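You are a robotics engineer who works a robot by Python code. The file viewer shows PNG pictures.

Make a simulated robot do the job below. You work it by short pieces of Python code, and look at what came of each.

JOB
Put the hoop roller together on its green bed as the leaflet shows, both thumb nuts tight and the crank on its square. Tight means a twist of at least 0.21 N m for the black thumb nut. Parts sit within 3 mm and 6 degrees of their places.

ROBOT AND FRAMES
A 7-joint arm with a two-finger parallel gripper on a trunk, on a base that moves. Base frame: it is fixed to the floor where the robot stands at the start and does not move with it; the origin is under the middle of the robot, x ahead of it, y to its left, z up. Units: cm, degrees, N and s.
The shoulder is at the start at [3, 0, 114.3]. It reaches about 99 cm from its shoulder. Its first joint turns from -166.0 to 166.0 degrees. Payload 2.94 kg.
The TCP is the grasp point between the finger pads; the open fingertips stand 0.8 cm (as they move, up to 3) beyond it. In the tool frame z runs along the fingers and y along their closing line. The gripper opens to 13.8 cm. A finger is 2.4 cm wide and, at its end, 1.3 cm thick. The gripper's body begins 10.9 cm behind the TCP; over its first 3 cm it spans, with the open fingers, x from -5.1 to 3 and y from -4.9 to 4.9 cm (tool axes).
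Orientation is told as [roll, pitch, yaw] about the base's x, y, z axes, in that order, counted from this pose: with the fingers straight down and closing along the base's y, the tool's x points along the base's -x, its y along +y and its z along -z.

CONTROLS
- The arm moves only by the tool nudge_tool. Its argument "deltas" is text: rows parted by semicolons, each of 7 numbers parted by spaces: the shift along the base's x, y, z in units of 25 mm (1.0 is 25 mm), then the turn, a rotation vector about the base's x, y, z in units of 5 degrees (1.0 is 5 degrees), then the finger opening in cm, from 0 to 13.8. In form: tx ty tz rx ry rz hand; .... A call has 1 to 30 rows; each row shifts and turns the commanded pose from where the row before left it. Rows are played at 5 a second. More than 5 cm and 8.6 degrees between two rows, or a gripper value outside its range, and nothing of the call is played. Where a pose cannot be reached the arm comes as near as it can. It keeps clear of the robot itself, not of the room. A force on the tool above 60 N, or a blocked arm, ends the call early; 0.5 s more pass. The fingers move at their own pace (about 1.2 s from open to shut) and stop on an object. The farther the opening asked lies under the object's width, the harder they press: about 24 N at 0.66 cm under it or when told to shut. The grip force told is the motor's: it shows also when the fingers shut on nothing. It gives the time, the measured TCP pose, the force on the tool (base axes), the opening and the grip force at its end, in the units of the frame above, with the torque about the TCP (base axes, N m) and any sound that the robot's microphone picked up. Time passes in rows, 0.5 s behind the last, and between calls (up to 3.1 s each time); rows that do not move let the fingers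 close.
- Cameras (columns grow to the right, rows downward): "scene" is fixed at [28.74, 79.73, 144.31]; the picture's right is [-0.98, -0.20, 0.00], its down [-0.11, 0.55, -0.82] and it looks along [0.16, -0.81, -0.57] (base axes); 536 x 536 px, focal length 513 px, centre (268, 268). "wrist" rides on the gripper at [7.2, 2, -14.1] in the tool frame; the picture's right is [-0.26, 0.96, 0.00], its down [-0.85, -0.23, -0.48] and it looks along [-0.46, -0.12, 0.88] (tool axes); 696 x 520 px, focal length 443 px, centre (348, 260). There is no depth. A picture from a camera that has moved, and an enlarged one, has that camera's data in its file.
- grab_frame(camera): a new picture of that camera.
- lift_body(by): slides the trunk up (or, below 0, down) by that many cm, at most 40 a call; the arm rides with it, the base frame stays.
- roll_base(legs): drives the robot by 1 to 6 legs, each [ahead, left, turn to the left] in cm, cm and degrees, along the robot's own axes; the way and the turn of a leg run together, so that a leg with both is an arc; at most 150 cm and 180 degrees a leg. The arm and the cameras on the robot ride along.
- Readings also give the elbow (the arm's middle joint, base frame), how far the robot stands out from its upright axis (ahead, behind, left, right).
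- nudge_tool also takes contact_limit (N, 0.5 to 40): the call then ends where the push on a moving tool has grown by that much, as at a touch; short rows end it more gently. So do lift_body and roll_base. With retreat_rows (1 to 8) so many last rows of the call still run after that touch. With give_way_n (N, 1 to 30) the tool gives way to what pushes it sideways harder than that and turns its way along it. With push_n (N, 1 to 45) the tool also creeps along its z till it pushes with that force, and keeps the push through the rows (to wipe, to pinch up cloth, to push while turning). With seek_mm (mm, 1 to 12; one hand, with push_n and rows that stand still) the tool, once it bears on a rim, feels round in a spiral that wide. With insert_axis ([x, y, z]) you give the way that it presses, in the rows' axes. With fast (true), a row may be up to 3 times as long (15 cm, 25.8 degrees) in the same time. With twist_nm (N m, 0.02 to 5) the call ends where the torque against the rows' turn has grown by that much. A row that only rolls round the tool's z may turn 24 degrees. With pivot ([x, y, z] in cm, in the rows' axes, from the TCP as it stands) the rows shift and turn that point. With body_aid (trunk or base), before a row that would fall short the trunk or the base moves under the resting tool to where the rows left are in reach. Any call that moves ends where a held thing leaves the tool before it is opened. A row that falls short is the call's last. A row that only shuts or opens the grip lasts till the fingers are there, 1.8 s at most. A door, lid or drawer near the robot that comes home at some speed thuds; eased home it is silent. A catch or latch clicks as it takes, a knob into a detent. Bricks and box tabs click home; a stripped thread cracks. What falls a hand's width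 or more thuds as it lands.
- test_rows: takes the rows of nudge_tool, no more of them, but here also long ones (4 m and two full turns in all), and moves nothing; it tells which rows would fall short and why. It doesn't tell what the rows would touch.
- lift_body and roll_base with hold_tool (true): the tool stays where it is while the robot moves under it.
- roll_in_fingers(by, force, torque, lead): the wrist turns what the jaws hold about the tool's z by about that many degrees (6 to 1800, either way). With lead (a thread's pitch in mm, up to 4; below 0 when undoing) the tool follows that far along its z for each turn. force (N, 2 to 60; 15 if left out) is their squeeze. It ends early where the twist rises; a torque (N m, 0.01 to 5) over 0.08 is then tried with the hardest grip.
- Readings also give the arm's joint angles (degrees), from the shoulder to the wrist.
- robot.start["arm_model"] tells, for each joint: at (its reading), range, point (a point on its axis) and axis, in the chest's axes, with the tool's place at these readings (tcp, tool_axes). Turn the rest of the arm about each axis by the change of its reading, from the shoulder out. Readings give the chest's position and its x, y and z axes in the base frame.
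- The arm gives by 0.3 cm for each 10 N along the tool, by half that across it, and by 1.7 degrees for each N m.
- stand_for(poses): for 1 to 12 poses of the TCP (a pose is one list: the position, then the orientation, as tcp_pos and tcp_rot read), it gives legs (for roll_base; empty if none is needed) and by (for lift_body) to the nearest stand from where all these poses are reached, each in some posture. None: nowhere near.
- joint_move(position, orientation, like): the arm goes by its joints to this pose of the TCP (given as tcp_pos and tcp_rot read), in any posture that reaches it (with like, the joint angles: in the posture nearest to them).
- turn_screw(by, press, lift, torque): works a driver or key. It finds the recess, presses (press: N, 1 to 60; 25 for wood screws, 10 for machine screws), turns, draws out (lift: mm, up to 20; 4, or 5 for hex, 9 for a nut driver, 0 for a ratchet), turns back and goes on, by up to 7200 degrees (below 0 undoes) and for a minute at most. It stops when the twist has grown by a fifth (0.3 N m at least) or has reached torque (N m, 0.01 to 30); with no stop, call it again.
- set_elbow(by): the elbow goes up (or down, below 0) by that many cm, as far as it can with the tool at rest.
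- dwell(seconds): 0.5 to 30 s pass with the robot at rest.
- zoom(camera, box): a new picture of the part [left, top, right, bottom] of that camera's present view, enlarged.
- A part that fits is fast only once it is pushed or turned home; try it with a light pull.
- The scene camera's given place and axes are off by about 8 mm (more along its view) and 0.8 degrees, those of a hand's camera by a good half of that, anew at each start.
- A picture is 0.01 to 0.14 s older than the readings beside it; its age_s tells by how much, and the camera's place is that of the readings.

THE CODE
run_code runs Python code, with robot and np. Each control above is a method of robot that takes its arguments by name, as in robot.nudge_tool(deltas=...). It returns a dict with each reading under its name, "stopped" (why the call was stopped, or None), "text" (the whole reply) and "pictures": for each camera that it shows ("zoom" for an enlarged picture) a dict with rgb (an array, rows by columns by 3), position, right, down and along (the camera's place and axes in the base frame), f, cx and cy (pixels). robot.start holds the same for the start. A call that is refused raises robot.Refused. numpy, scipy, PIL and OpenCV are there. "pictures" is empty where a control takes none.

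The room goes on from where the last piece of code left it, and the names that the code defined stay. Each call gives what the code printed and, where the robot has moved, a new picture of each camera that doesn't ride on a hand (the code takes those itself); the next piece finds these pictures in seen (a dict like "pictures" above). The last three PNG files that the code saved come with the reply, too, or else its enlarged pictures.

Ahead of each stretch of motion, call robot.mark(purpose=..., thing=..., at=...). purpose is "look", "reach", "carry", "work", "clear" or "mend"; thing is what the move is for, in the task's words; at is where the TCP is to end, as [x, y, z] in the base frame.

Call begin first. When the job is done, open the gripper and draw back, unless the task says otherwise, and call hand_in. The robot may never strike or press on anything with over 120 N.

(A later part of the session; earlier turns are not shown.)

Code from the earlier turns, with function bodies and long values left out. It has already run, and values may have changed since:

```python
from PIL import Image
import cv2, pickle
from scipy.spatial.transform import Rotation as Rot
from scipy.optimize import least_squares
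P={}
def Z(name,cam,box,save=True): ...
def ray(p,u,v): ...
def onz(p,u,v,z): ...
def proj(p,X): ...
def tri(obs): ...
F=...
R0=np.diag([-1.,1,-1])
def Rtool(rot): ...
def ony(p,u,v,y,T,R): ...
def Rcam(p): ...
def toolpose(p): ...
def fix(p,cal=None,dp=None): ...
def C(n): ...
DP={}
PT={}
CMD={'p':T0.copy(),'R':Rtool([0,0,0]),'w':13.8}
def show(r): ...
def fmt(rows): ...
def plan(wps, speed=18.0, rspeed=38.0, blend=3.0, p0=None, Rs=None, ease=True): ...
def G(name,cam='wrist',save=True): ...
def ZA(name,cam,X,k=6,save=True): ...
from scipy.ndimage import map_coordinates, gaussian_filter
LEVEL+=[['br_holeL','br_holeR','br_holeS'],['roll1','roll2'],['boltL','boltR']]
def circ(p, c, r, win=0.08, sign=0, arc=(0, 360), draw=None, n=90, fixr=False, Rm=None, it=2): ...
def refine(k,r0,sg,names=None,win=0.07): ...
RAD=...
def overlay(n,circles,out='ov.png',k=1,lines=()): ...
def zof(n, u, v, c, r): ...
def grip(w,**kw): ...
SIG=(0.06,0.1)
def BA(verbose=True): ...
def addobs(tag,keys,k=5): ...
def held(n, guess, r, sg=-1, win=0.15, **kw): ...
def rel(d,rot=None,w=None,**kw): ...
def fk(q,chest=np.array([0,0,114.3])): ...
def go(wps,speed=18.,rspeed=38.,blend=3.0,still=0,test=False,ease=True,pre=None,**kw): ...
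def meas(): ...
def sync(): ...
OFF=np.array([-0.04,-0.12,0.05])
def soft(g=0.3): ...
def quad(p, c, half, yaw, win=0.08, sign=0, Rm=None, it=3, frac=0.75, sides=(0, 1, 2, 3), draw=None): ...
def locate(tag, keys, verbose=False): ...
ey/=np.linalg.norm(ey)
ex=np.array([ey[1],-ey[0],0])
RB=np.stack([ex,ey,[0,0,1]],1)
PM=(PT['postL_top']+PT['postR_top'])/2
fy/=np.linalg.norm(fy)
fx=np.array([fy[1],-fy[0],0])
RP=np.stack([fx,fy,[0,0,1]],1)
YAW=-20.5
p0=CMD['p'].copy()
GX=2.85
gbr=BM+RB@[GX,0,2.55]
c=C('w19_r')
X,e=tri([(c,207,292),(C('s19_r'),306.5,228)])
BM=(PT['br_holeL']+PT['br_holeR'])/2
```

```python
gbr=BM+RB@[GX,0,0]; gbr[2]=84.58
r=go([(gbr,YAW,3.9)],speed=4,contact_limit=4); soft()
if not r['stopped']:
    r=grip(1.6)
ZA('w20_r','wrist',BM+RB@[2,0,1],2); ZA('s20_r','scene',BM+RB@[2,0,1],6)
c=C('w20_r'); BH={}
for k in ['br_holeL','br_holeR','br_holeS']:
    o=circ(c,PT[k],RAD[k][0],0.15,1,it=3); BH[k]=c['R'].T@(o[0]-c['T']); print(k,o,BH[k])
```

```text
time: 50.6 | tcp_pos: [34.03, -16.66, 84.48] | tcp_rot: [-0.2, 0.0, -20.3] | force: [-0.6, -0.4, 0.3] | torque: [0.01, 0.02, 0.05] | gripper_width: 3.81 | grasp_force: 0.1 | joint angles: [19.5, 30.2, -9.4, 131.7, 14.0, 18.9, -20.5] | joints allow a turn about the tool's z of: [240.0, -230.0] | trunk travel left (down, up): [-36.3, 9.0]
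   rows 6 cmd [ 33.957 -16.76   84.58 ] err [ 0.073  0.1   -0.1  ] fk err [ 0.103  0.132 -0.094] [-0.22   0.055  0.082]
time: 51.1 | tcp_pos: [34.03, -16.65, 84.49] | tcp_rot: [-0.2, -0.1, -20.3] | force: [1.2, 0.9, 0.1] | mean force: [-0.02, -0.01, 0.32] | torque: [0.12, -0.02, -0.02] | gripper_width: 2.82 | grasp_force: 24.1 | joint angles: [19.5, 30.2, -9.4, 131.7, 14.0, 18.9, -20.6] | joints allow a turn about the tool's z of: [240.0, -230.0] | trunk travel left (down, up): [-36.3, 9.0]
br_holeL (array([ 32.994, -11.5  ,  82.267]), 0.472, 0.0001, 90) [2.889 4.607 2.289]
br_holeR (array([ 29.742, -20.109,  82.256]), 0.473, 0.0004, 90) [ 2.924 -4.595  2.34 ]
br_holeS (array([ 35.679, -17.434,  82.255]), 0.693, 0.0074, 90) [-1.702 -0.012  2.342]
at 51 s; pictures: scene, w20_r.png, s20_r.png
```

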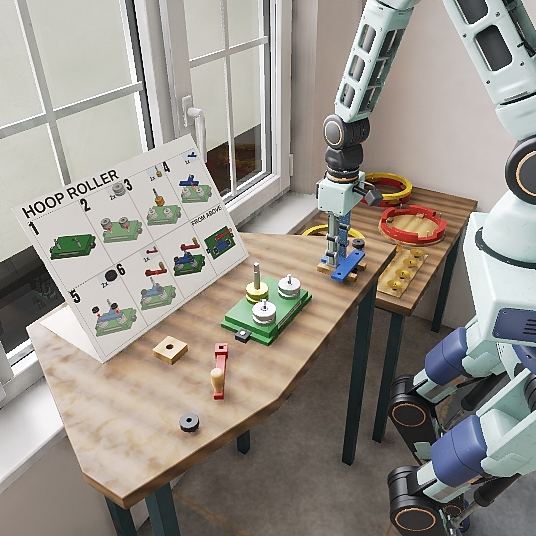

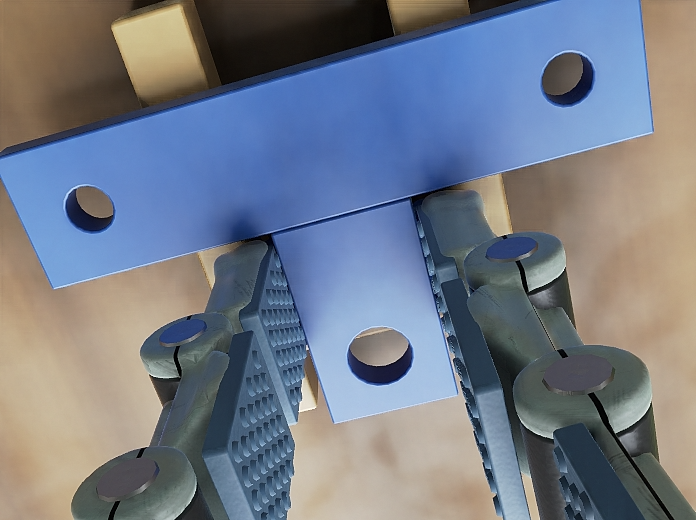

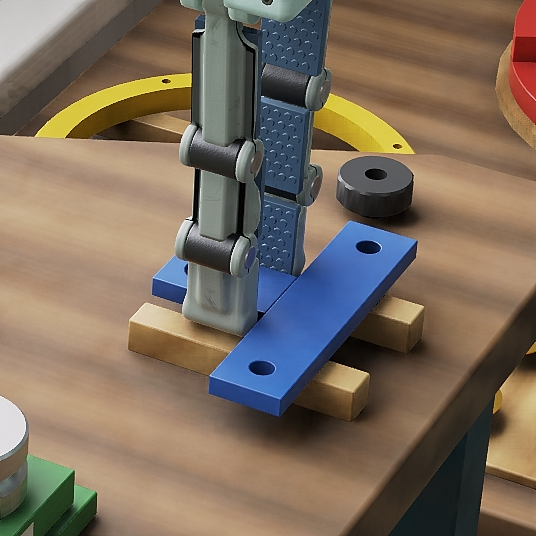

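```python
PM=(PT['postL_top']+PT['postR_top'])/2
tb=PM+RP@[2.9,0,0]
robot.mark(purpose='carry',thing='blue bridge',at=[tb[0],tb[1],88.3])
p0=CMD['p'].copy()
r=go([(p0+[0,0,5],YAW,None),([41,-6,96.2],YAW,None),([tb[0],tb[1],96.0],YAW,None),([tb[0],tb[1],94.6],YAW,None)],speed=12,blend=3); soft()
G('w21_full'); ZA('w21_r','wrist',[*(PM+RP@[2,0,0])[:2],92],1.6); ZA('s21_r','scene',[*(PM+RP@[2,0,0])[:2],89.5],6)
```

```text
time: 54.5 | tcp_pos: [46.43, 1.21, 94.59] | tcp_rot: [0.2, -0.2, -20.5] | force: [0.0, -0.3, -3.2] | torque: [-0.02, -0.04, 0.02] | gripper_width: 2.82 | grasp_force: 24.3 | joint angles: [-9.9, 24.0, -10.0, 114.9, 6.3, 41.3, 16.5] | joints allow a turn about the tool's z of: [200.0, -250.0] | trunk travel left (down, up): [-36.3, 9.0]
   rows 15 cmd [46.498  0.979 94.6  ] err [-0.068  0.231 -0.01 ] fk err [-0.065  0.174  0.078] [ 0.107 -0.289  0.022]
at 55 s; pictures: scene, w21_full.png, w21_r.png, s21_r.png
```

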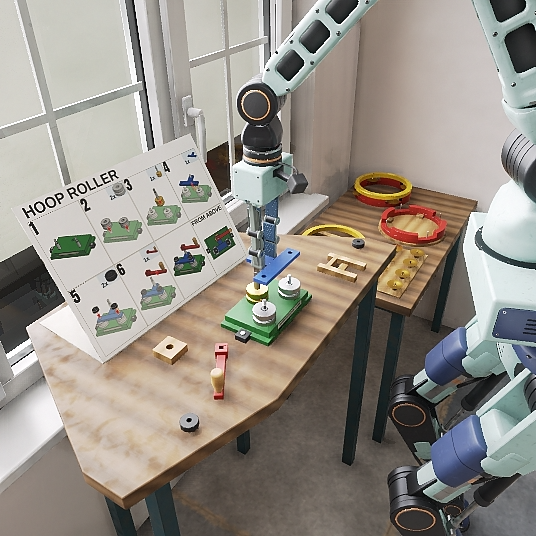

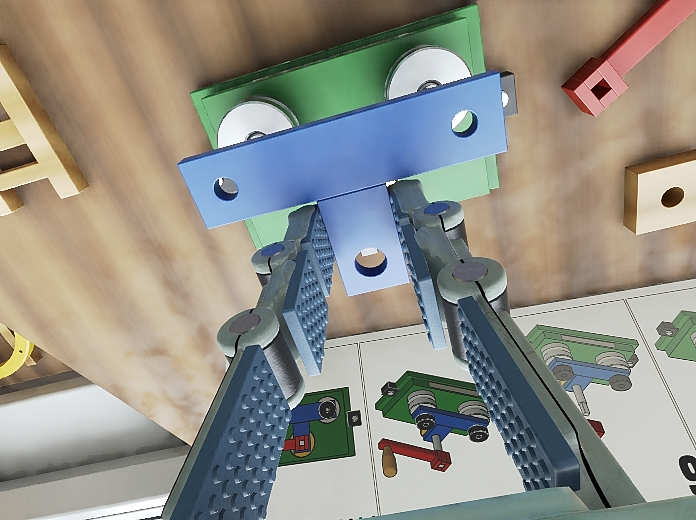

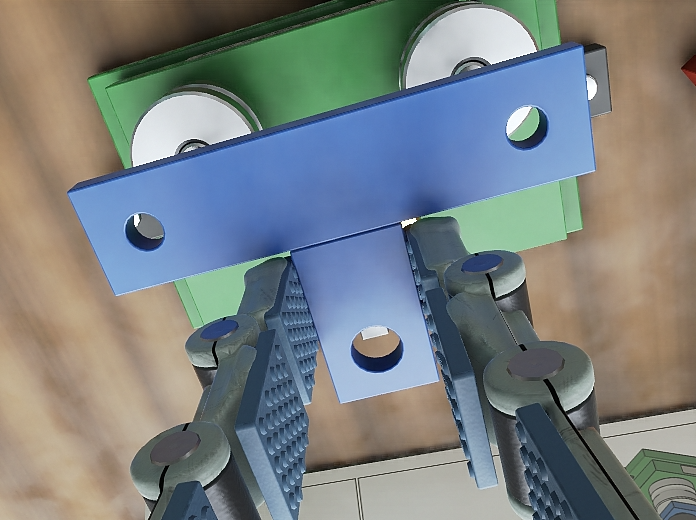

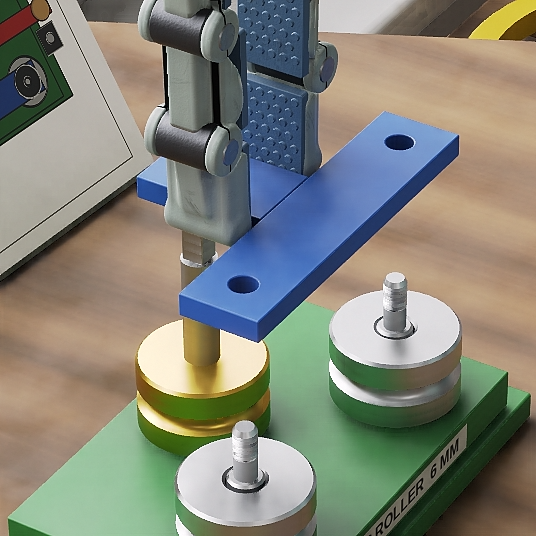

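```python
BL={'br_holeL':np.array([0,4.6,0.]),'br_holeR':np.array([0,-4.6,0.]),'br_holeS':np.array([4.61,0,0.])}
BRS={'p':np.array([2.906,0.006,2.315])}
def corner(p,X,d1,d2,L=(0.3,1.6),win=0.22):
    # corner of a level face: X, with its two edges running along d1 and d2
    im=gaussian_filter(p['rgb'].astype(float),(0.8,0.8,0)); X=np.array(X,float)
    for w in (win,0.08):
        sh=np.zeros(3)
        for t,n in ((d1,d2),(d2,d1)):
            rr=np.linspace(-w,w,61); uv=proj(p,X+np.linspace(*L,15)[:,None,None]*t+rr[None,:,None]*n)
            I=np.stack([map_coordinates(im[...,k],[uv[...,1]-0.5,uv[...,0]-0.5],order=1,mode='nearest') for k in range(3)],-1)
            g=np.linalg.norm(np.gradient(gaussian_filter(I,(0,1.5,0),mode='nearest'),axis=1),axis=-1); sh+=n*np.median(rr[g.argmax(1)])
        X=X+sh
    return X
def bridgefit(tag,stag,extra=()):
    DP.pop(tag,None); obs=[]
    c=fix(G('tmp','wrist',False)); Rb0=c['R']@R0; p0=c['T']+c['R']@BRS['p']
    ZA(stag,'scene',p0+[1,0,-2],6)
    for k in BL:
        n=f'{tag}_{k}'; X=p0+Rb0@BL[k]; ZA(n,'wrist',X,4,False); o=circ(C(n),X,RAD[k][0]+0.01,0.12,1,it=3); obs.append((n,k,proj(C(n),o[0]))); print(n,o[1:],end='; ')
        if k!='br_holeS':
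            o=circ(C(stag),X,RAD[k][0],0.25,1,it=3,fixr=True); o=circ(C(stag),o[0],RAD[k][0],0.08,1); obs.append((stag,k,proj(C(stag),o[0]))); print(stag,o[1:],end='; ')
    def f(x):
        Rb=Rot.from_rotvec(np.radians(x[9:12])).as_matrix()@Rb0; r=[x[:3]/SIG[0],x[3:6]/SIG[1],x[9:12]/2]
        for n,k,uv in obs: r.append((proj(fix(P[n],dp=x[:6]),p0+x[6:9]+Rb@BL[k])-uv)/0.5)
        for n,k,uv in extra: r.append((proj(fix(P[n],dp=x[:6]),PT[k])-uv)/1.0)
        return np.concatenate(r)
    s=least_squares(f,np.zeros(12),loss='soft_l1',f_scale=2); x=s.x; DP[tag]=x[:6]
    Rb=Rot.from_rotvec(np.radians(x[9:12])).as_matrix()@Rb0; pb=p0+x[6:9]
    print('\nres',s.fun.round(1)); print('bridge',pb,Rot.from_matrix(Rb).as_euler('xyz',degrees=True),'dp',x[:6])
    for k,t in (('br_holeL','postL_top'),('br_holeR','postR_top'),('br_holeS','hole')): print(k,'offset',PT[t]-(pb+Rb@BL[k]))
    return pb,Rb
pb,Rb=bridgefit('w21','s21_b',[('w21_r','bed_nearR',[105.5,87]),('w21_r','bed_farL',[566.5,239])])
print('brass',circ(C('s21_r'),[*PT['hole'][:2],85.05],2.1,0.1,0,arc=(-30,170)))
c=C('w21_br_holeS'); top=np.array([*PT['hole'][:2],90.77]); cs=[top+RP@[a*0.39,b*0.39,0] for a,b in [(1,1),(1,-1),(-1,-1),(-1,1)]]
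overlay('w21_br_holeS',[],lines=[(cs[i],cs[(i+1)%4]) for i in range(4)])
```

```text
w21_br_holeL (0.482, 0.0053, 72); s21_b (0.459, 0.0085, 90); w21_br_holeR (0.479, 0.0059, 89); s21_b (0.461, 0.0078, 90); w21_br_holeS (0.694, 0.0005, 76); 
res [ 0.1 -1.2  0.6 -0.3 -0.4  0.5  0.2  0.1 -0.1  0.  -0.  -0.   0.  -0.1 -0.  -0.4  0.  -0.   0.  -0.   1.2  0.3 -0.1]
bridge [43.72   2.072 92.407] [  0.395  -0.094 -20.649] dp [ 0.005 -0.072  0.034 -0.031 -0.037  0.05 ]
br_holeL offset [ 0.049 -0.073 -5.354]
br_holeR offset [ 0.074 -0.083 -5.289]
br_holeS offset [ 0.074 -0.072 -9.961]
brass (array([48.1  ,  0.308, 85.05 ]), 2.105, 0.0045, 82)
at 55 s; pictures: s21_b.png, ov.png
```

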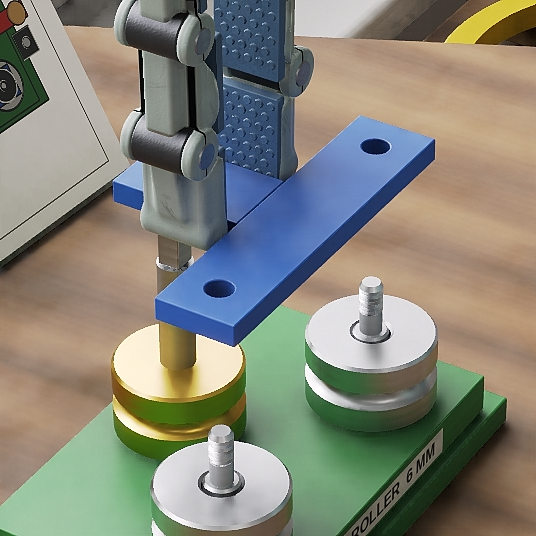

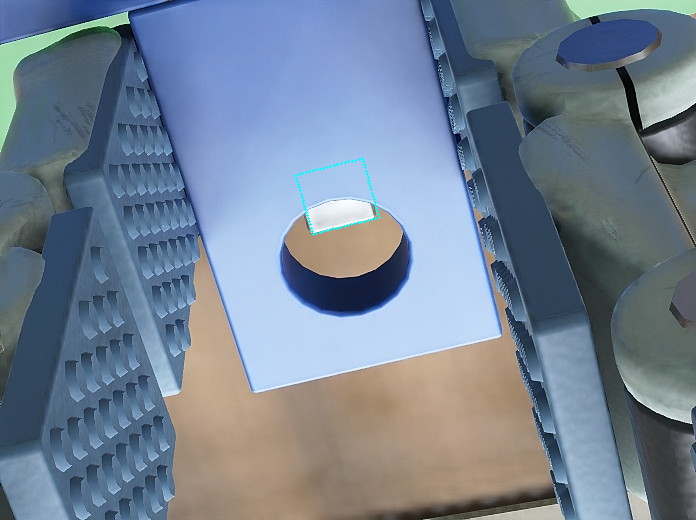

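```python
def bedcorners(tag,keys):
    out=[]
    D={'bed_nearR':(1,1),'bed_nearL':(1,-1),'bed_farL':(-1,-1),'bed_farR':(-1,1)}
    for k in keys:
        n=f'{tag}_{k}'; ZA(n,'wrist',PT[k],4,False); X=corner(C(n),PT[k],D[k][0]*RP[:,0],D[k][1]*RP[:,1]); print(k,X-PT[k])
        if np.linalg.norm(X-PT[k])<0.22: out.append((n,k,proj(C(n),X)))
    return out
Rn=Rot.from_rotvec(np.radians([-0.25,0.15,0.1])).as_matrix()@CMD['R']
r=rel([0.05,-0.08,-0.55],Rn,speed=2)
pb,Rb=bridgefit('w22','s22_b',bedcorners('w22',['bed_nearR','bed_farL']))
off=PT['hole']-(pb+Rb@BL['br_holeS'])
if np.hypot(*off[:2])<0.1:
    p0=CMD['p'].copy(); dz=87.4+0.8-pb[2]
    r=go([(p0+[off[0],off[1],-0.1],None,None),(p0+[off[0],off[1],dz],None,None)],speed=1.6,blend=0.1,contact_limit=3)
    pb,Rb=bridgefit('w23','s23_b',bedcorners('w23',['bed_nearR','bed_farL']))
    ZA('w23_r','wrist',pb+RP@[1,0,0],1.6)
```

```text
time: 55.6 | tcp_pos: [46.55, 1.03, 94.05] | tcp_rot: [0.0, 0.1, -20.4] | force: [0.8, 0.0, -2.7] | torque: [-0.03, -0.07, 0.01] | gripper_width: 2.82 | grasp_force: 23.5 | joint angles: [-9.7, 25.1, -9.9, 114.5, 6.3, 41.1, 16.3] | joints allow a turn about the tool's z of: [200.0, -250.0] | trunk travel left (down, up): [-36.3, 9.0]
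   rows 4 cmd [46.516  0.922 94.083] err [ 0.034  0.108 -0.033] fk err [-0.008  0.109 -0.058] [0.168 0.136 0.038]
bed_nearR [ 0.021 -0.089  0.   ]
bed_farL [ 0.046 -0.064  0.   ]
w22_br_holeL (0.484, 0.0004, 75); s22_b (0.46, 0.0078, 90); w22_br_holeR (0.479, 0.0058, 89); s22_b (0.463, 0.0048, 90); w22_br_holeS (0.693, 0.0053, 75); 
res [-0.4  1.1 -1.1  0.1 -0.2 -0.2  0.1  0.1 -0.1 -0.3  0.1  0.1 -0.1  0.2 -0.3 -0.1 -0.5  0.2 -0.  -0.4 -0.   0.3  0.2]
bridge [43.765  1.85  91.809] [  0.003   0.286 -20.613] dp [-0.025  0.066 -0.066  0.008 -0.016 -0.016]
br_holeL offset [ 0.006  0.148 -4.725]
br_holeR offset [ 0.026  0.141 -4.723]
br_holeS offset [ 0.028  0.147 -9.333]
at 56 s; pictures: scene, s22_b.png
```

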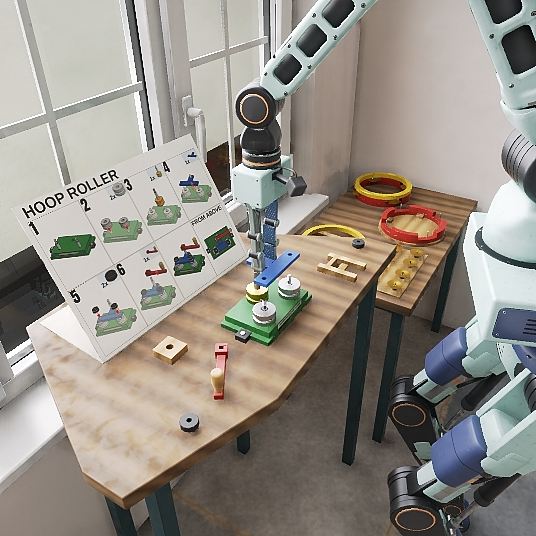

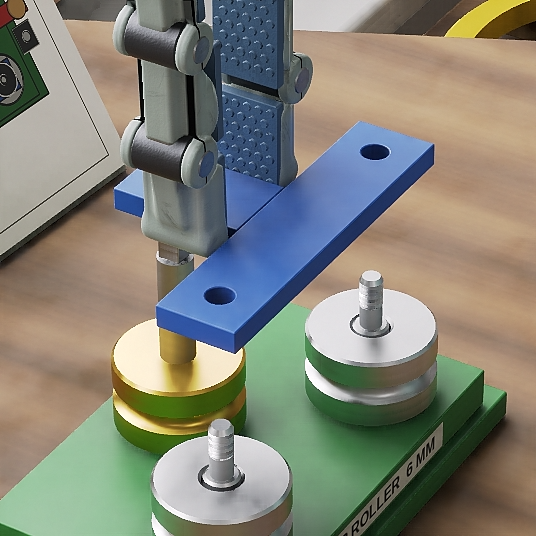

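```python
ZA('w22_sq','wrist',top+[0,0,0.5],6,False)
im=P['w22_sq']['rgb'].copy(); q=quad(C('w22_sq'),top+RP@[0.15,0,0],[0.24,0.39],YAW,0.1,-1,sides=(0,1,3),frac=0.7,draw=im); Image.fromarray(im).save('w22_sq.png'); print(q)
cen=q[0]+RP@[q[1][0]-0.385,0,0]; print(cen, cen-(pb+Rb@BL['br_holeS']))
```

```text
(array([48.217,  0.277, 90.77 ]), array([0.24 , 0.354]), np.float64(-20.8), 0.0015)
[48.082  0.328 90.77 ] [ 0.002  0.101 -1.016]
at 56 s; pictures: w22_sq.png
```

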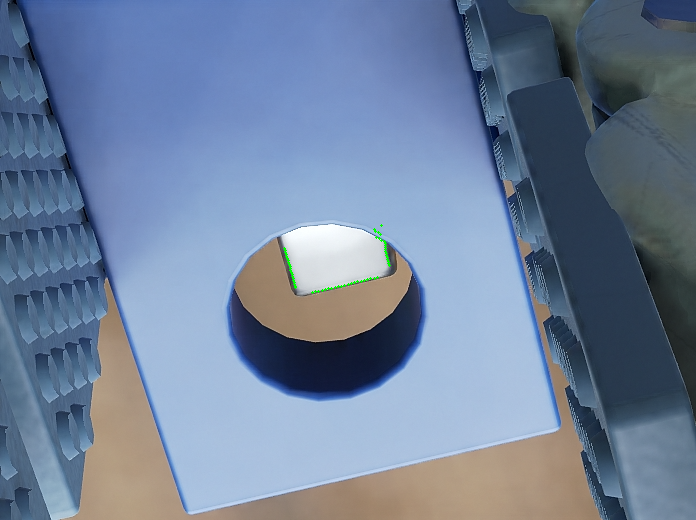

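```python
p0=CMD['p'].copy(); dz=87.4+0.8-pb[2]
rows=[[0.01/2.5,0.08/2.5,-0.05/2.5,0,0,0,1.6],[0,0,-0.1/2.5,0,0,0,1.6]]+[[0,0,(dz+0.15)/12/2.5,0,0,0,1.6]]*12
def play(rows,**kw):
    r=robot.nudge_tool(deltas=fmt(rows),**kw); show(r)
    for q in rows:
        CMD['p']=CMD['p']+2.5*np.array(q[:3]); CMD['R']=Rot.from_rotvec(np.radians(5*np.array(q[3:6]))).as_matrix()@CMD['R']; CMD['w']=q[6]
    print('   cmd',CMD['p'],'meas',meas()[0]+OFF)
    if r['stopped'] or 'push_n' in kw or 'give_way_n' in kw: sync()
    return r
r=play(rows,contact_limit=3)
pb,Rb=bridgefit('w23','s23_b',bedcorners('w23',['bed_nearR','bed_farL']))
ZA('w23_r','wrist',pb+RP@[1,0,0],1.6)
```

```text
time: 58.8 | tcp_pos: [46.59, 1.19, 90.38] | tcp_rot: [-0.1, 0.1, -20.5] | force: [-0.2, -1.3, -3.4] | torque: [-0.02, -0.02, -0.03] | gripper_width: 2.82 | grasp_force: 23.7 | joint angles: [-9.1, 29.4, -9.0, 115.3, 7.5, 36.0, 15.6] | joints allow a turn about the tool's z of: [200.0, -250.0] | trunk travel left (down, up): [-36.3, 9.0]
   cmd [46.526  1.002 90.474] meas [46.526  1.075 90.455]
bed_nearR [ 0.06 -0.06  0.  ]
bed_farL [ 0.109 -0.009  0.   ]
w23_br_holeL (0.484, 0.0011, 81); s23_b (0.461, 0.0083, 90); w23_br_holeR (0.48, 0.0058, 86); s23_b (0.461, 0.0057, 90); w23_br_holeS (0.698, 0.005, 70); 
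res [-0.9  0.4 -1.2  0.1  0.4 -0.4  0.2  0.2 -0.1 -0.2  0.3  0.1  0.1 -0.3 -0.2  0.1  0.1  0.6 -0.   0.2 -0.3 -0.4 -0.2]
bridge [43.833  2.003 88.112] [  0.105   0.374 -20.647] dp [-0.056  0.021 -0.073  0.007  0.041 -0.039]
br_holeL offset [-0.064 -0.003 -1.035]
br_holeR offset [-0.039 -0.013 -1.018]
br_holeS offset [-0.039 -0.002 -5.629]
at 59 s; pictures: scene, s23_b.png, w23_r.png
```

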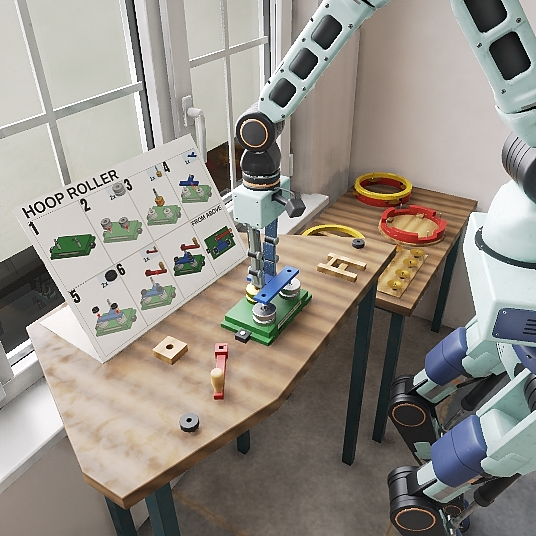

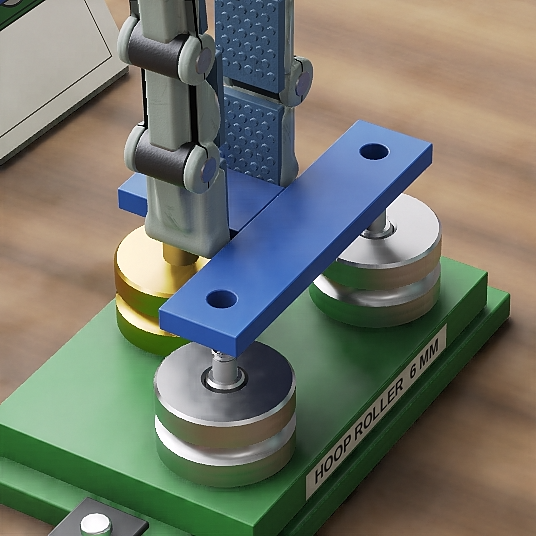

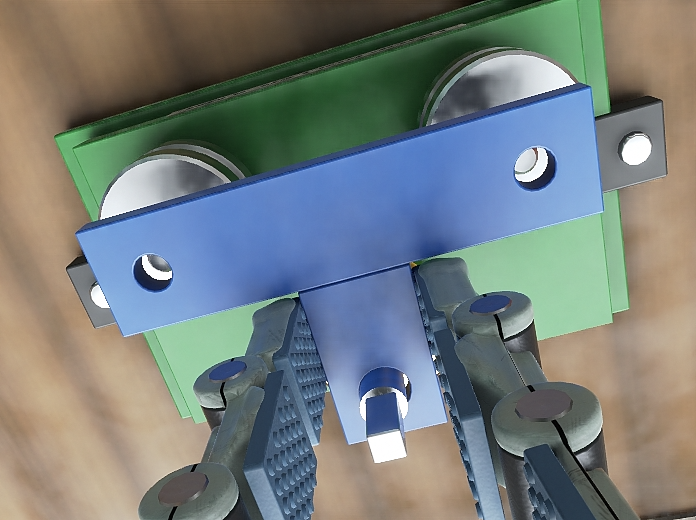

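```python
rows=[[-0.04/2.5,0,-0.1/2.5,0,0,0,1.6]]+[[0,0,-2.02/7/2.5,0,0,0,1.6]]*7
r=play(rows,contact_limit=4)
ZA('w24_r','wrist',[*(PM+RP@[1,0,0])[:2],86],1.6); ZA('s24_r','scene',[*(PM+RP@[1,0,0])[:2],86],6); ZA('s24_n1','scene',PT['nut1'],6)
for z in [85.9,86.0,86.1,86.2]:
    print(z,quad(C('s24_r'),[*PM[:2],z],[1.39,5.99],YAW,0.15,0,sides=(1,2,3),frac=0.6))
print(PM, circ(C('s24_n1'),PT['nut1'],0.43,0.1,1),PT['nut1'])
c=C('w19_n2'); print(circ(c,PT['nut2'],1.42,0.06,-1),circ(c,PT['nut2']-[0,0,0.1],1.5,0.1,1,arc=(-140,0)))
print('knurl bottom',zof('s_n1',200,451,PT['nut1'],1.5),zof('s19_r',375,218,PT['nut2'],1.5),'table',PT['roll1'][2]-2.6)
```

```text
time: 60.8 | tcp_pos: [46.56, 1.01, 88.34] | tcp_rot: [-0.2, 0.2, -20.4] | force: [-0.7, 0.4, -2.0] | torque: [-0.01, -0.04, 0.0] | gripper_width: 2.82 | grasp_force: 23.7 | joint angles: [-8.5, 32.0, -8.4, 115.5, 8.1, 33.2, 14.9] | joints allow a turn about the tool's z of: [200.0, -250.0] | trunk travel left (down, up): [-36.3, 9.0]
   cmd [46.486  1.002 88.354] meas [46.524  0.964 88.393]
85.9 (array([43.865,  1.722, 85.9  ]), array([1.39 , 6.003]), np.float64(-20.69), 0.0034)
86.0 (array([43.839,  1.85 , 86.   ]), array([1.39 , 5.995]), np.float64(-20.72), 0.0031)
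86.1 (array([43.817,  1.981, 86.1  ]), array([1.39 , 5.985]), np.float64(-20.72), 0.004)
86.2 (array([43.794,  2.111, 86.2  ]), array([1.39 , 5.974]), np.float64(-20.73), 0.0034)
[43.781  1.995 87.085] (array([52.114, 30.818, 81.678]), 0.431, 0.0037, 90) [52.115 30.818 81.678]
(array([ 29.664, -26.408,  81.677]), 1.404, 0.0025, 60) (array([ 29.642, -26.456,  81.577]), 1.442, 0.009, 89)
knurl bottom 80.71728903483755 80.59002037691576 table 80.06978262089864
at 61 s; pictures: scene, w24_r.png, s24_r.png, s24_n1.png
```

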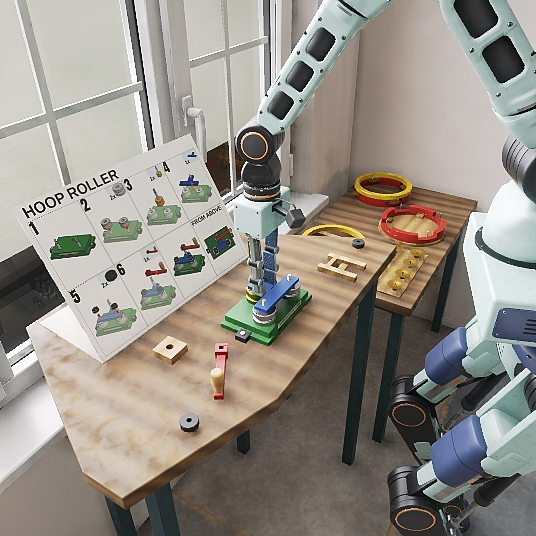

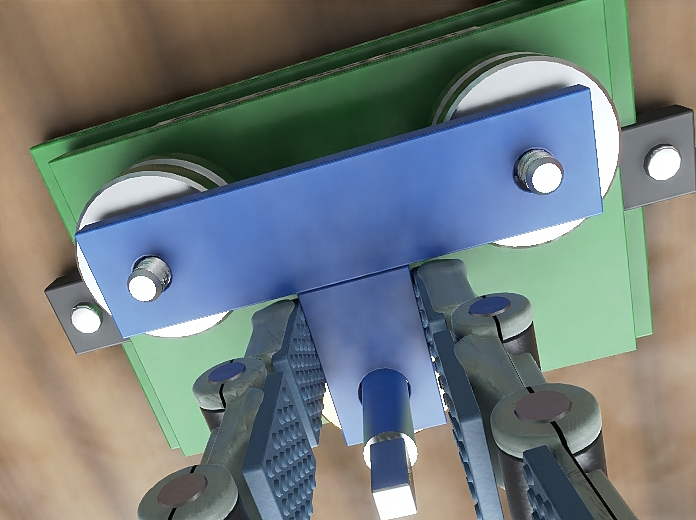

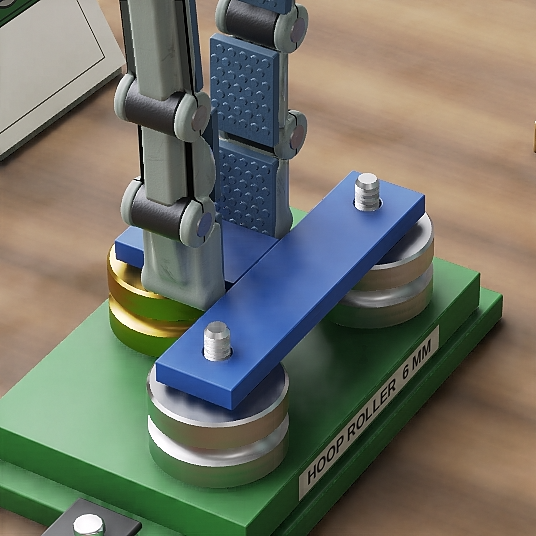

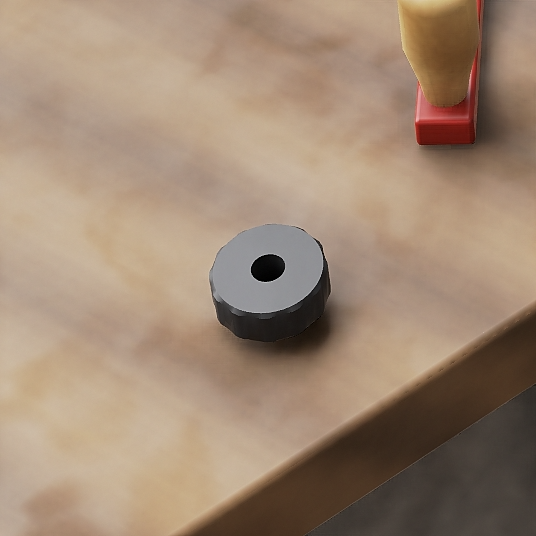

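```python
soft(); p0=CMD['p'].copy()
robot.mark(purpose='clear',thing='blue bridge',at=list(p0+[0,0,6.5]))
r=go([(p0+[0,0,6.5],YAW,5.0)],speed=14,pre=4.4); soft()
N2=PT['nut2'].copy(); gn=np.array([N2[0],N2[1],83.5])
robot.mark(purpose='reach',thing='first thumb nut',at=list(gn))
r=go([([39,-8,94],YAW,None),(gn+[0.7,1.5,7],YAW,None),(gn+[0,0,2.6],YAW,None)],speed=19,blend=4); soft()
ZA('w25_r','wrist',N2,3); ZA('s25_b','scene',[*(PM+RP@[1,0,0])[:2],86],6)
o=circ(C('w25_r'),N2,0.43,0.2,1,it=3); print(o,N2)
for z in [86.0,86.1]: print(z,quad(C('s25_b'),[*PM[:2],z],[1.39,5.99],YAW,0.15,0,sides=(1,2,3),frac=0.6))
```

```text
time: 62.8 | tcp_pos: [46.5, 1.12, 94.76] | tcp_rot: [0.0, 0.0, -20.5] | force: [0.9, 0.3, 0.2] | torque: [0.01, 0.02, 0.01] | gripper_width: 4.96 | grasp_force: 0.0 | joint angles: [-9.7, 24.1, -9.9, 114.5, 6.0, 41.9, 16.6] | joints allow a turn about the tool's z of: [200.0, -250.0] | trunk travel left (down, up): [-36.3, 9.0]
   rows 6 cmd [46.498  0.99  94.866] err [ 0.002  0.13  -0.106] fk err [-0.033  0.031 -0.088] [-0.023  0.029  0.066]
time: 65.5 | tcp_pos: [30.05, -26.33, 85.93] | tcp_rot: [0.1, 0.1, -20.4] | force: [0.1, 0.7, -0.1] | torque: [0.01, 0.0, 0.0] | gripper_width: 4.96 | grasp_force: 0.1 | joint angles: [34.6, 29.9, -11.2, 127.3, 13.8, 24.0, -36.6] | joints allow a turn about the tool's z of: [260.0, -210.0] | trunk travel left (down, up): [-36.3, 9.0]
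   rows 12 cmd [ 29.659 -26.408  86.1  ] err [ 0.391  0.078 -0.17 ] fk err [ 0.146  0.066 -0.128] [0.086 0.074 0.095]
(array([ 29.673, -26.452,  81.677]), 0.433, 0.0, 90) [ 29.659 -26.408  81.677]
86.0 (array([43.872,  1.957, 86.   ]), array([1.39 , 5.993]), np.float64(-20.51), 0.0064)
86.1 (array([43.85 ,  2.087, 86.1  ]), array([1.39 , 5.981]), np.float64(-20.5), 0.0062)
at 66 s; pictures: scene, w25_r.png, s25_b.png
```

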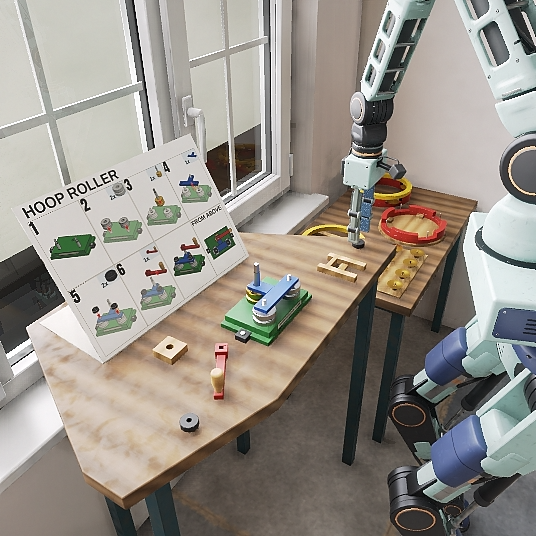

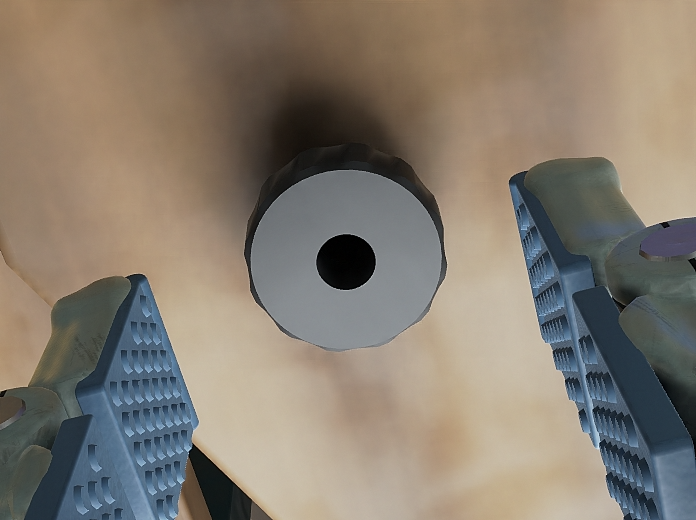

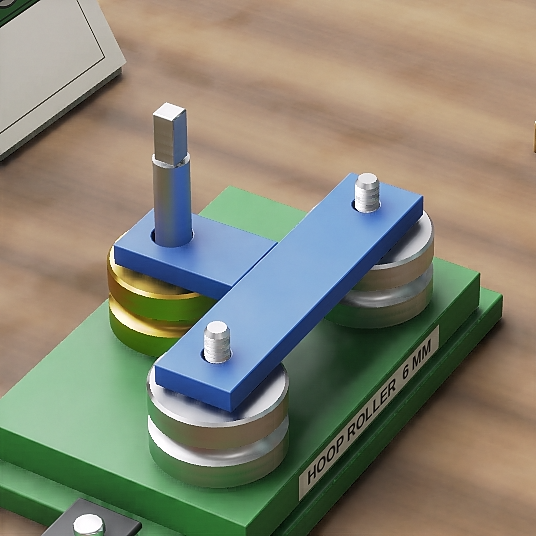

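```python
c=C('w25_r'); print(c['R'].T@(o[0]-c['T']),CMD['p'],c['T'])
d=o[0]-c['T']; tgt=0.5*(CMD['p'][:2]+d[:2])+0.5*N2[:2]
r=go([([*tgt,83.5],YAW,4.2)],speed=6); soft()
ZA('w26_r','wrist',N2,3); c=C('w26_r'); o=circ(c,N2,0.43,0.2,1,it=3); loc=c['R'].T@(o[0]-c['T']); print(o,loc)
if abs(o[1]-0.43)<0.02 and abs(loc[0])<0.1 and abs(loc[1])<0.25:
    r=grip(2.1)
    ZA('w27_r','wrist',N2,3); c=C('w27_r'); o=circ(c,N2,0.43,0.2,1,it=3); loc=c['R'].T@(o[0]-c['T']); print(o,loc,circ(c,o[0],1.4,0.05,-1))
    pr=PT['postR_top']; d=-CMD['R']@loc
    robot.mark(purpose='carry',thing='first thumb nut',at=[pr[0]+d[0],pr[1]+d[1],90.3])
    p0=CMD['p'].copy()
    r=go([(p0+[0,0,5],YAW,None),([38,-10,92.5],YAW,None),([pr[0]+d[0],pr[1]+d[1],92.3],YAW,None),([pr[0]+d[0],pr[1]+d[1],91.0],YAW,None)],speed=14,blend=3); soft()
    G('w28_full'); ZA('w28_r','wrist',pr+[0,0,1],3); ZA('s28_r','scene',pr,6)
```

```text
[0.072 0.034 4.322] [ 29.716 -26.423  86.074] [ 29.728 -26.508  85.999]
time: 66.8 | tcp_pos: [29.7, -26.3, 83.5] | tcp_rot: [0.1, 0.3, -20.4] | force: [0.2, 0.3, 0.3] | torque: [0.0, 0.01, -0.01] | gripper_width: 4.16 | grasp_force: 0.0 | joint angles: [36.0, 33.6, -9.5, 127.2, 14.9, 20.3, -37.6] | joints allow a turn about the tool's z of: [260.0, -210.0] | trunk travel left (down, up): [-36.3, 9.0]
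   rows 5 cmd [ 29.66  -26.387  83.5  ] err [0.04  0.087 0.   ] fk err [0.061 0.102 0.01 ] [-0.012  0.166  0.136]
(array([ 29.723, -26.415,  81.677]), 0.434, 0.0, 90) [-0.06  -0.014  1.932]
time: 67.6 | tcp_pos: [29.69, -26.29, 83.49] | tcp_rot: [0.1, 0.3, -20.4] | force: [0.5, -0.4, 0.5] | mean force: [-0.05, 0.06, -0.21] | torque: [0.01, -0.01, 0.01] | gripper_width: 2.97 | grasp_force: 19.6 | joint angles: [36.0, 33.6, -9.5, 127.3, 14.9, 20.3, -37.6] | joints allow a turn about the tool's z of: [260.0, -210.0] | trunk travel left (down, up): [-36.3, 9.0]
(array([ 29.722, -26.409,  81.677]), 0.434, 0.0, 90) [-0.076 -0.012  1.923] (array([ 29.72 , -26.408,  81.677]), 1.403, 0.0022, 77)
time: 71.0 | tcp_pos: [42.01, -2.2, 90.87] | tcp_rot: [0.0, -0.1, -20.4] | force: [0.2, -0.1, -0.4] | torque: [-0.01, -0.01, 0.02] | gripper_width: 2.96 | grasp_force: 19.6 | joint angles: [-7.6, 24.2, -12.3, 124.3, 9.4, 32.3, 8.8] | joints allow a turn about the tool's z of: [210.0, -250.0] | trunk travel left (down, up): [-36.3, 9.0]
   rows 15 cmd [42.107 -2.277 91.   ] err [-0.097  0.077 -0.13 ] fk err [-0.101  0.113 -0.257] [-0.006 -0.037  0.082]
at 71 s; pictures: scene, w28_full.png, w28_r.png, s28_r.png
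```

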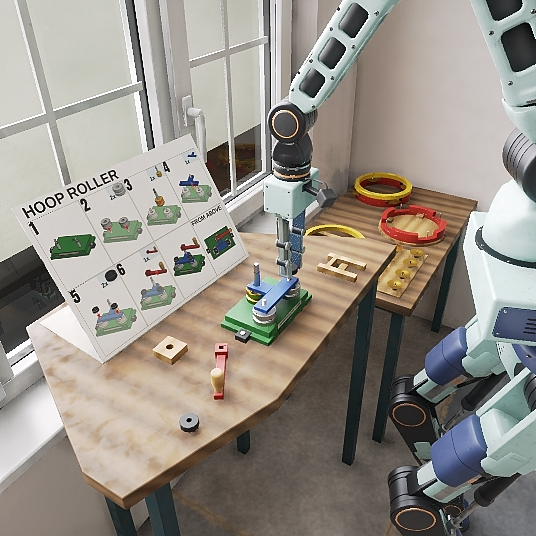

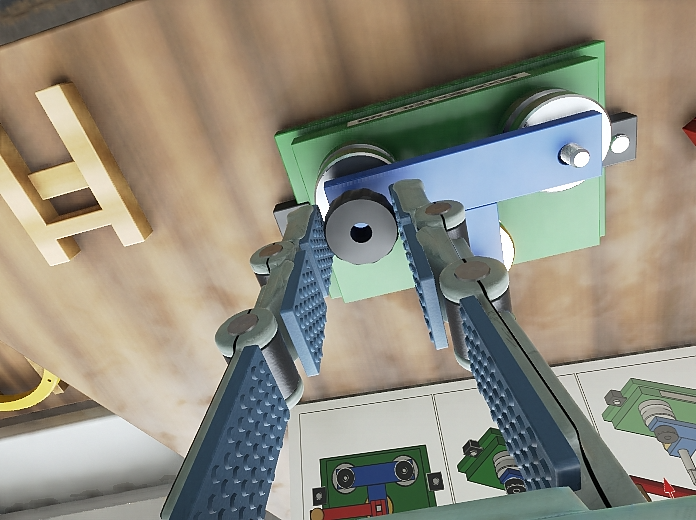

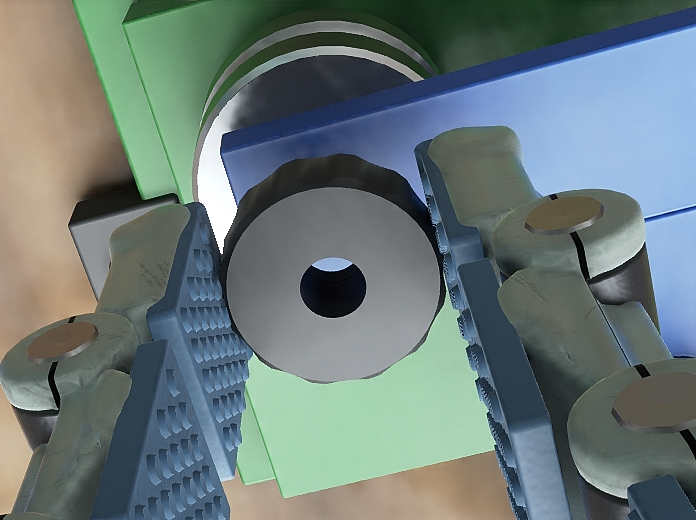

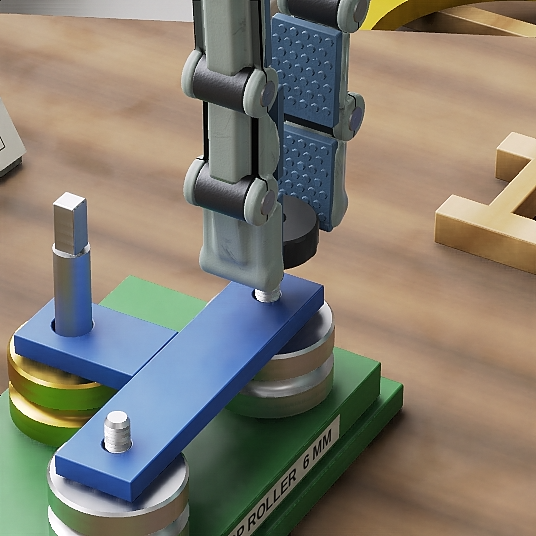

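```python
def locate(tag,keys,corners=(),verbose=False):
    obs=[]; DP.pop(tag,None)
    for key in keys:
        n=f'{tag}_{key}'; ZA(n,'wrist',PT[key],5,False); r0,sg=RAD[key]
        try: o=circ(C(n),PT[key],r0,0.2,sg,it=3,fixr=True); o=circ(C(n),o[0],r0,0.05,sg)
        except Exception: continue
        good=abs(o[1]-r0)<0.02 and o[2]<0.009 and o[3]>60
        if verbose or not good: print(key,o,o[0]-PT[key],good)
        if good: obs.append((n,key,proj(C(n),o[0]),0.8))
    obs+=[(*a,2.0) for a in bedcorners(tag,corners)]
    f=lambda d:np.concatenate([d[:3]/SIG[0],d[3:]/SIG[1]]+[(proj(fix(P[n],dp=d),PT[k])-uv)/s_ for n,k,uv,s_ in obs])
    s=least_squares(f,np.zeros(6),loss='soft_l1',f_scale=1); DP[tag]=s.x; print('located with',len(obs),s.x,'res',s.fun[6:].round(1))
locate('w28',['postL_top'],['bed_nearR','bed_farR','bed_farL'],True)
h=held('w28_r',loc,1.4,win=0.06); print(h,held('w27_r',loc,1.4,win=0.06)); c=C('w28_r')
o=circ(c,c['T']+c['R']@loc,0.434,0.06,1,arc=(-130,90)); print(o,c['R'].T@(o[0]-c['T']))
print('offset',PT['postR_top']-o[0],PT['postR_top']-h[1],'z',c['R'][:,2],'T',c['T'],'CMD',CMD['p'])
overlay('s28_r',[(o[0],1.4),(o[0]-[0,0,1.1],1.5),(PT['postR_top'],0.3)],k=2)
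```

```text
postL_top (array([45.379,  6.184, 87.085]), 0.301, 0.0024, 90) [-0.011 -0.119  0.   ] True
bed_nearR [-0.011 -0.164  0.   ]
bed_farR [ 0.01  -0.166  0.   ]
bed_farL [0.103 0.149 0.   ]
located with 4 [ 0.019  0.135 -0.043  0.005 -0.006 -0.1  ] res [  0.1  -0.1   0.3  -0.3   0.7  -0.3 -10.2   2.1]
(array([-0.059, -0.009,  1.889]), array([42.02 , -2.336, 89.049]), (1.403, 0.0025, 82)) (array([-0.059, -0.009,  1.889]), array([ 29.707, -26.4  ,  81.711]), (1.403, 0.0025, 76))
(array([42.036, -2.347, 89.015]), 0.435, 0.0005, 90) [-0.077 -0.013  1.923]
offset [ 0.136  0.032 -1.929] [ 0.152  0.022 -1.963] z [ 0.005 -0.003 -1.   ] T [41.958 -2.302 90.937] CMD [42.065 -2.283 90.963]
at 71 s; pictures: ov.png
```

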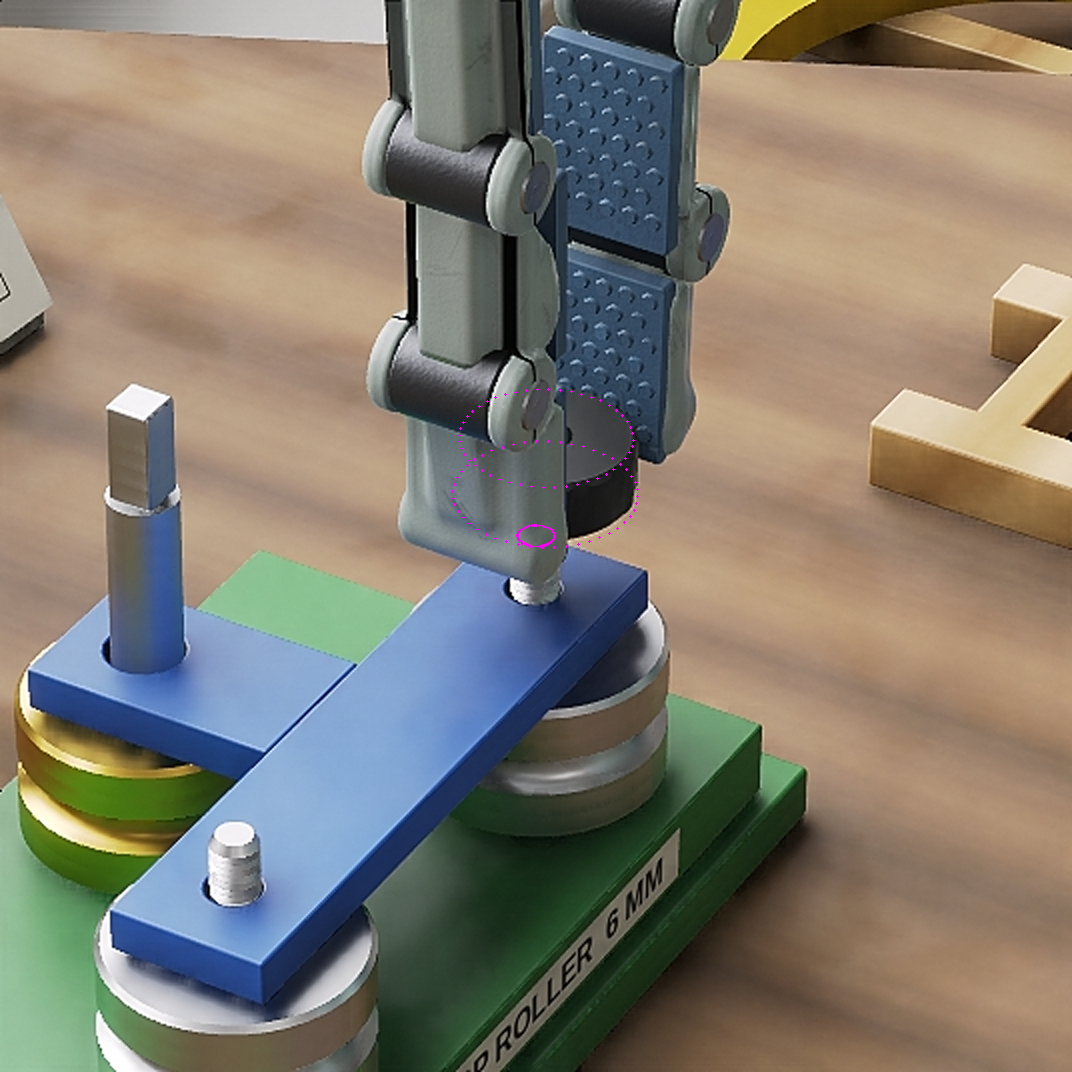

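```python
def unroll(n,key,z0,z1,r=0.4):
    c=C(n); X=PT[key]; a0=np.arctan2(*(c['position']-X)[1::-1])
    a=a0+np.radians(np.linspace(-75,75,300)); z=np.linspace(z1,z0,int((z1-z0)*300))
    G3=np.stack([X[0]+r*np.cos(a)[None]+0*z[:,None],X[1]+r*np.sin(a)[None]+0*z[:,None],X[2]+z[:,None]+0*a[None]],-1)
    uv=proj(c,G3); return cv2.remap(c['rgb'],(uv[...,0]-0.5).astype(np.float32),(uv[...,1]-0.5).astype(np.float32),cv2.INTER_CUBIC)
ZA('w28_th','wrist',PT['postL_top'],6)
Image.fromarray(np.hstack([unroll('w28_th','postL_top',-1.8,0),unroll('w6_postL_top','postL_top',-1.8,0),unroll('w11_postR_top','postR_top',-1.8,0),unroll('s6_r','postL_top',-1.8,0)])).save('un.png')
```

```text
at 71 s; pictures: w28_th.png, un.png
```

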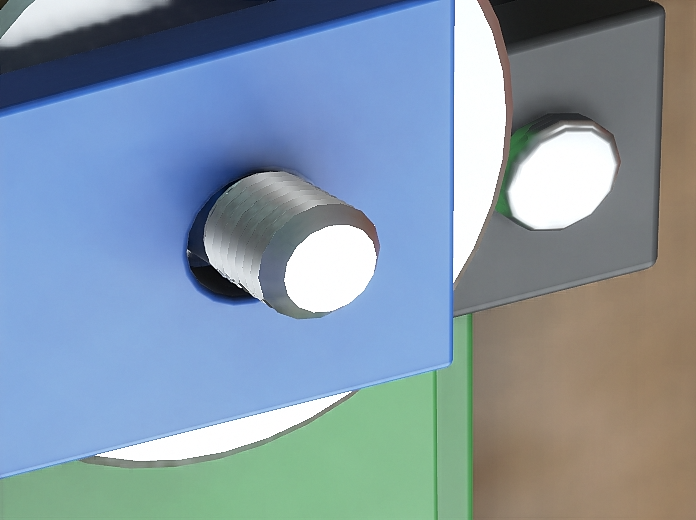

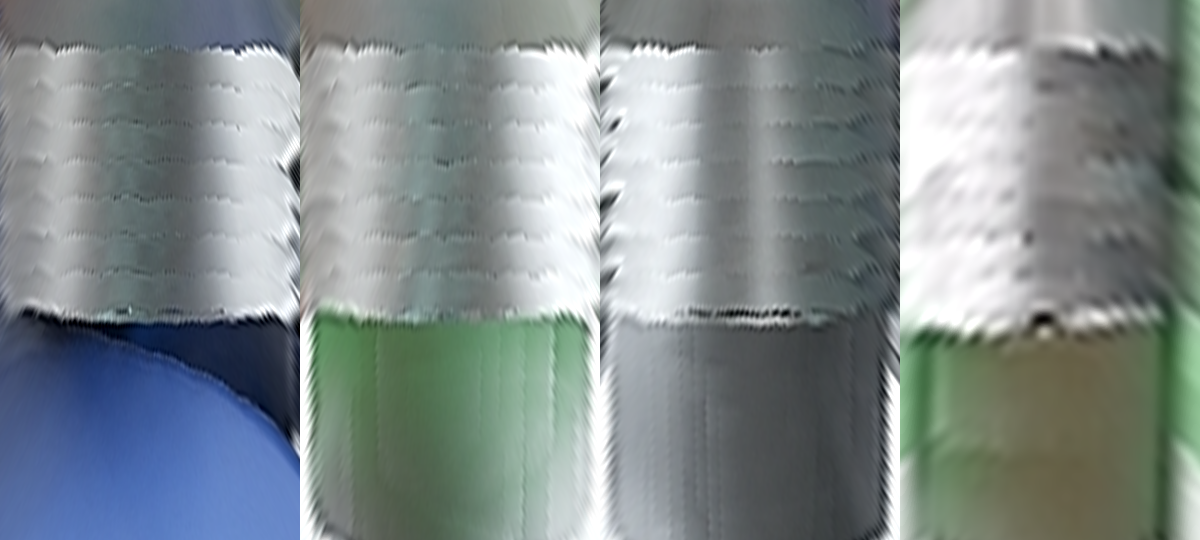

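```python
w=CMD['w']
rows=[[0.11/2.5,0.03/2.5,-0.08/2.5,0,0,0,w]]+[[0,0,-0.13/2.5,0,0,0,w]]*9
r=play(rows,contact_limit=3)
def nutstate(tag,key,guess):
    other='postL_top' if key=='postR_top' else 'postR_top'
    locate(tag,[other]+(['boltL'] if key=='postL_top' else []),['bed_nearR','bed_farR'])
    ZA(tag+'_r','wrist',PT[key]+[0,0,1],3); c=C(tag+'_r')
    h=held(tag+'_r',guess,1.4,win=0.06); print('nut',h,'offset',PT[key]-h[1]); ZA('s'+tag[1:]+'_r','scene',PT[key],6); return h
h=nutstate('w29','postR_top',loc)
```

```text
time: 73.5 | tcp_pos: [42.23, -2.16, 89.84] | tcp_rot: [0.0, 0.0, -20.4] | force: [-0.5, -1.7, -0.1] | torque: [0.02, 0.04, 0.02] | gripper_width: 2.96 | grasp_force: 23.0 | joint angles: [-7.2, 25.7, -11.8, 124.1, 9.9, 31.0, 8.4] | joints allow a turn about the tool's z of: [210.0, -250.0] | trunk travel left (down, up): [-36.4, 9.0] | stopped in row 10: the force on the tool changed by as much as was asked; the commanded pose now lies on the row's line, as far along as the tool got
   cmd [42.175 -2.253 89.713] meas [42.168 -2.261 89.957]
bed_nearR [0.044 0.074 0.   ]
bed_farR [0.043 0.088 0.   ]
located with 3 [-0.026 -0.089 -0.013  0.006  0.018 -0.057] res [-0.1  0.1 -0.1 -0.6 -0.  -0. ]
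nut (array([-0.059, -0.006,  1.923]), array([42.176, -2.311, 88.046]), (1.4, 0.0025, 82)) offset [-0.004 -0.004 -0.961]
at 74 s; pictures: scene, w29_r.png, s29_r.png
```

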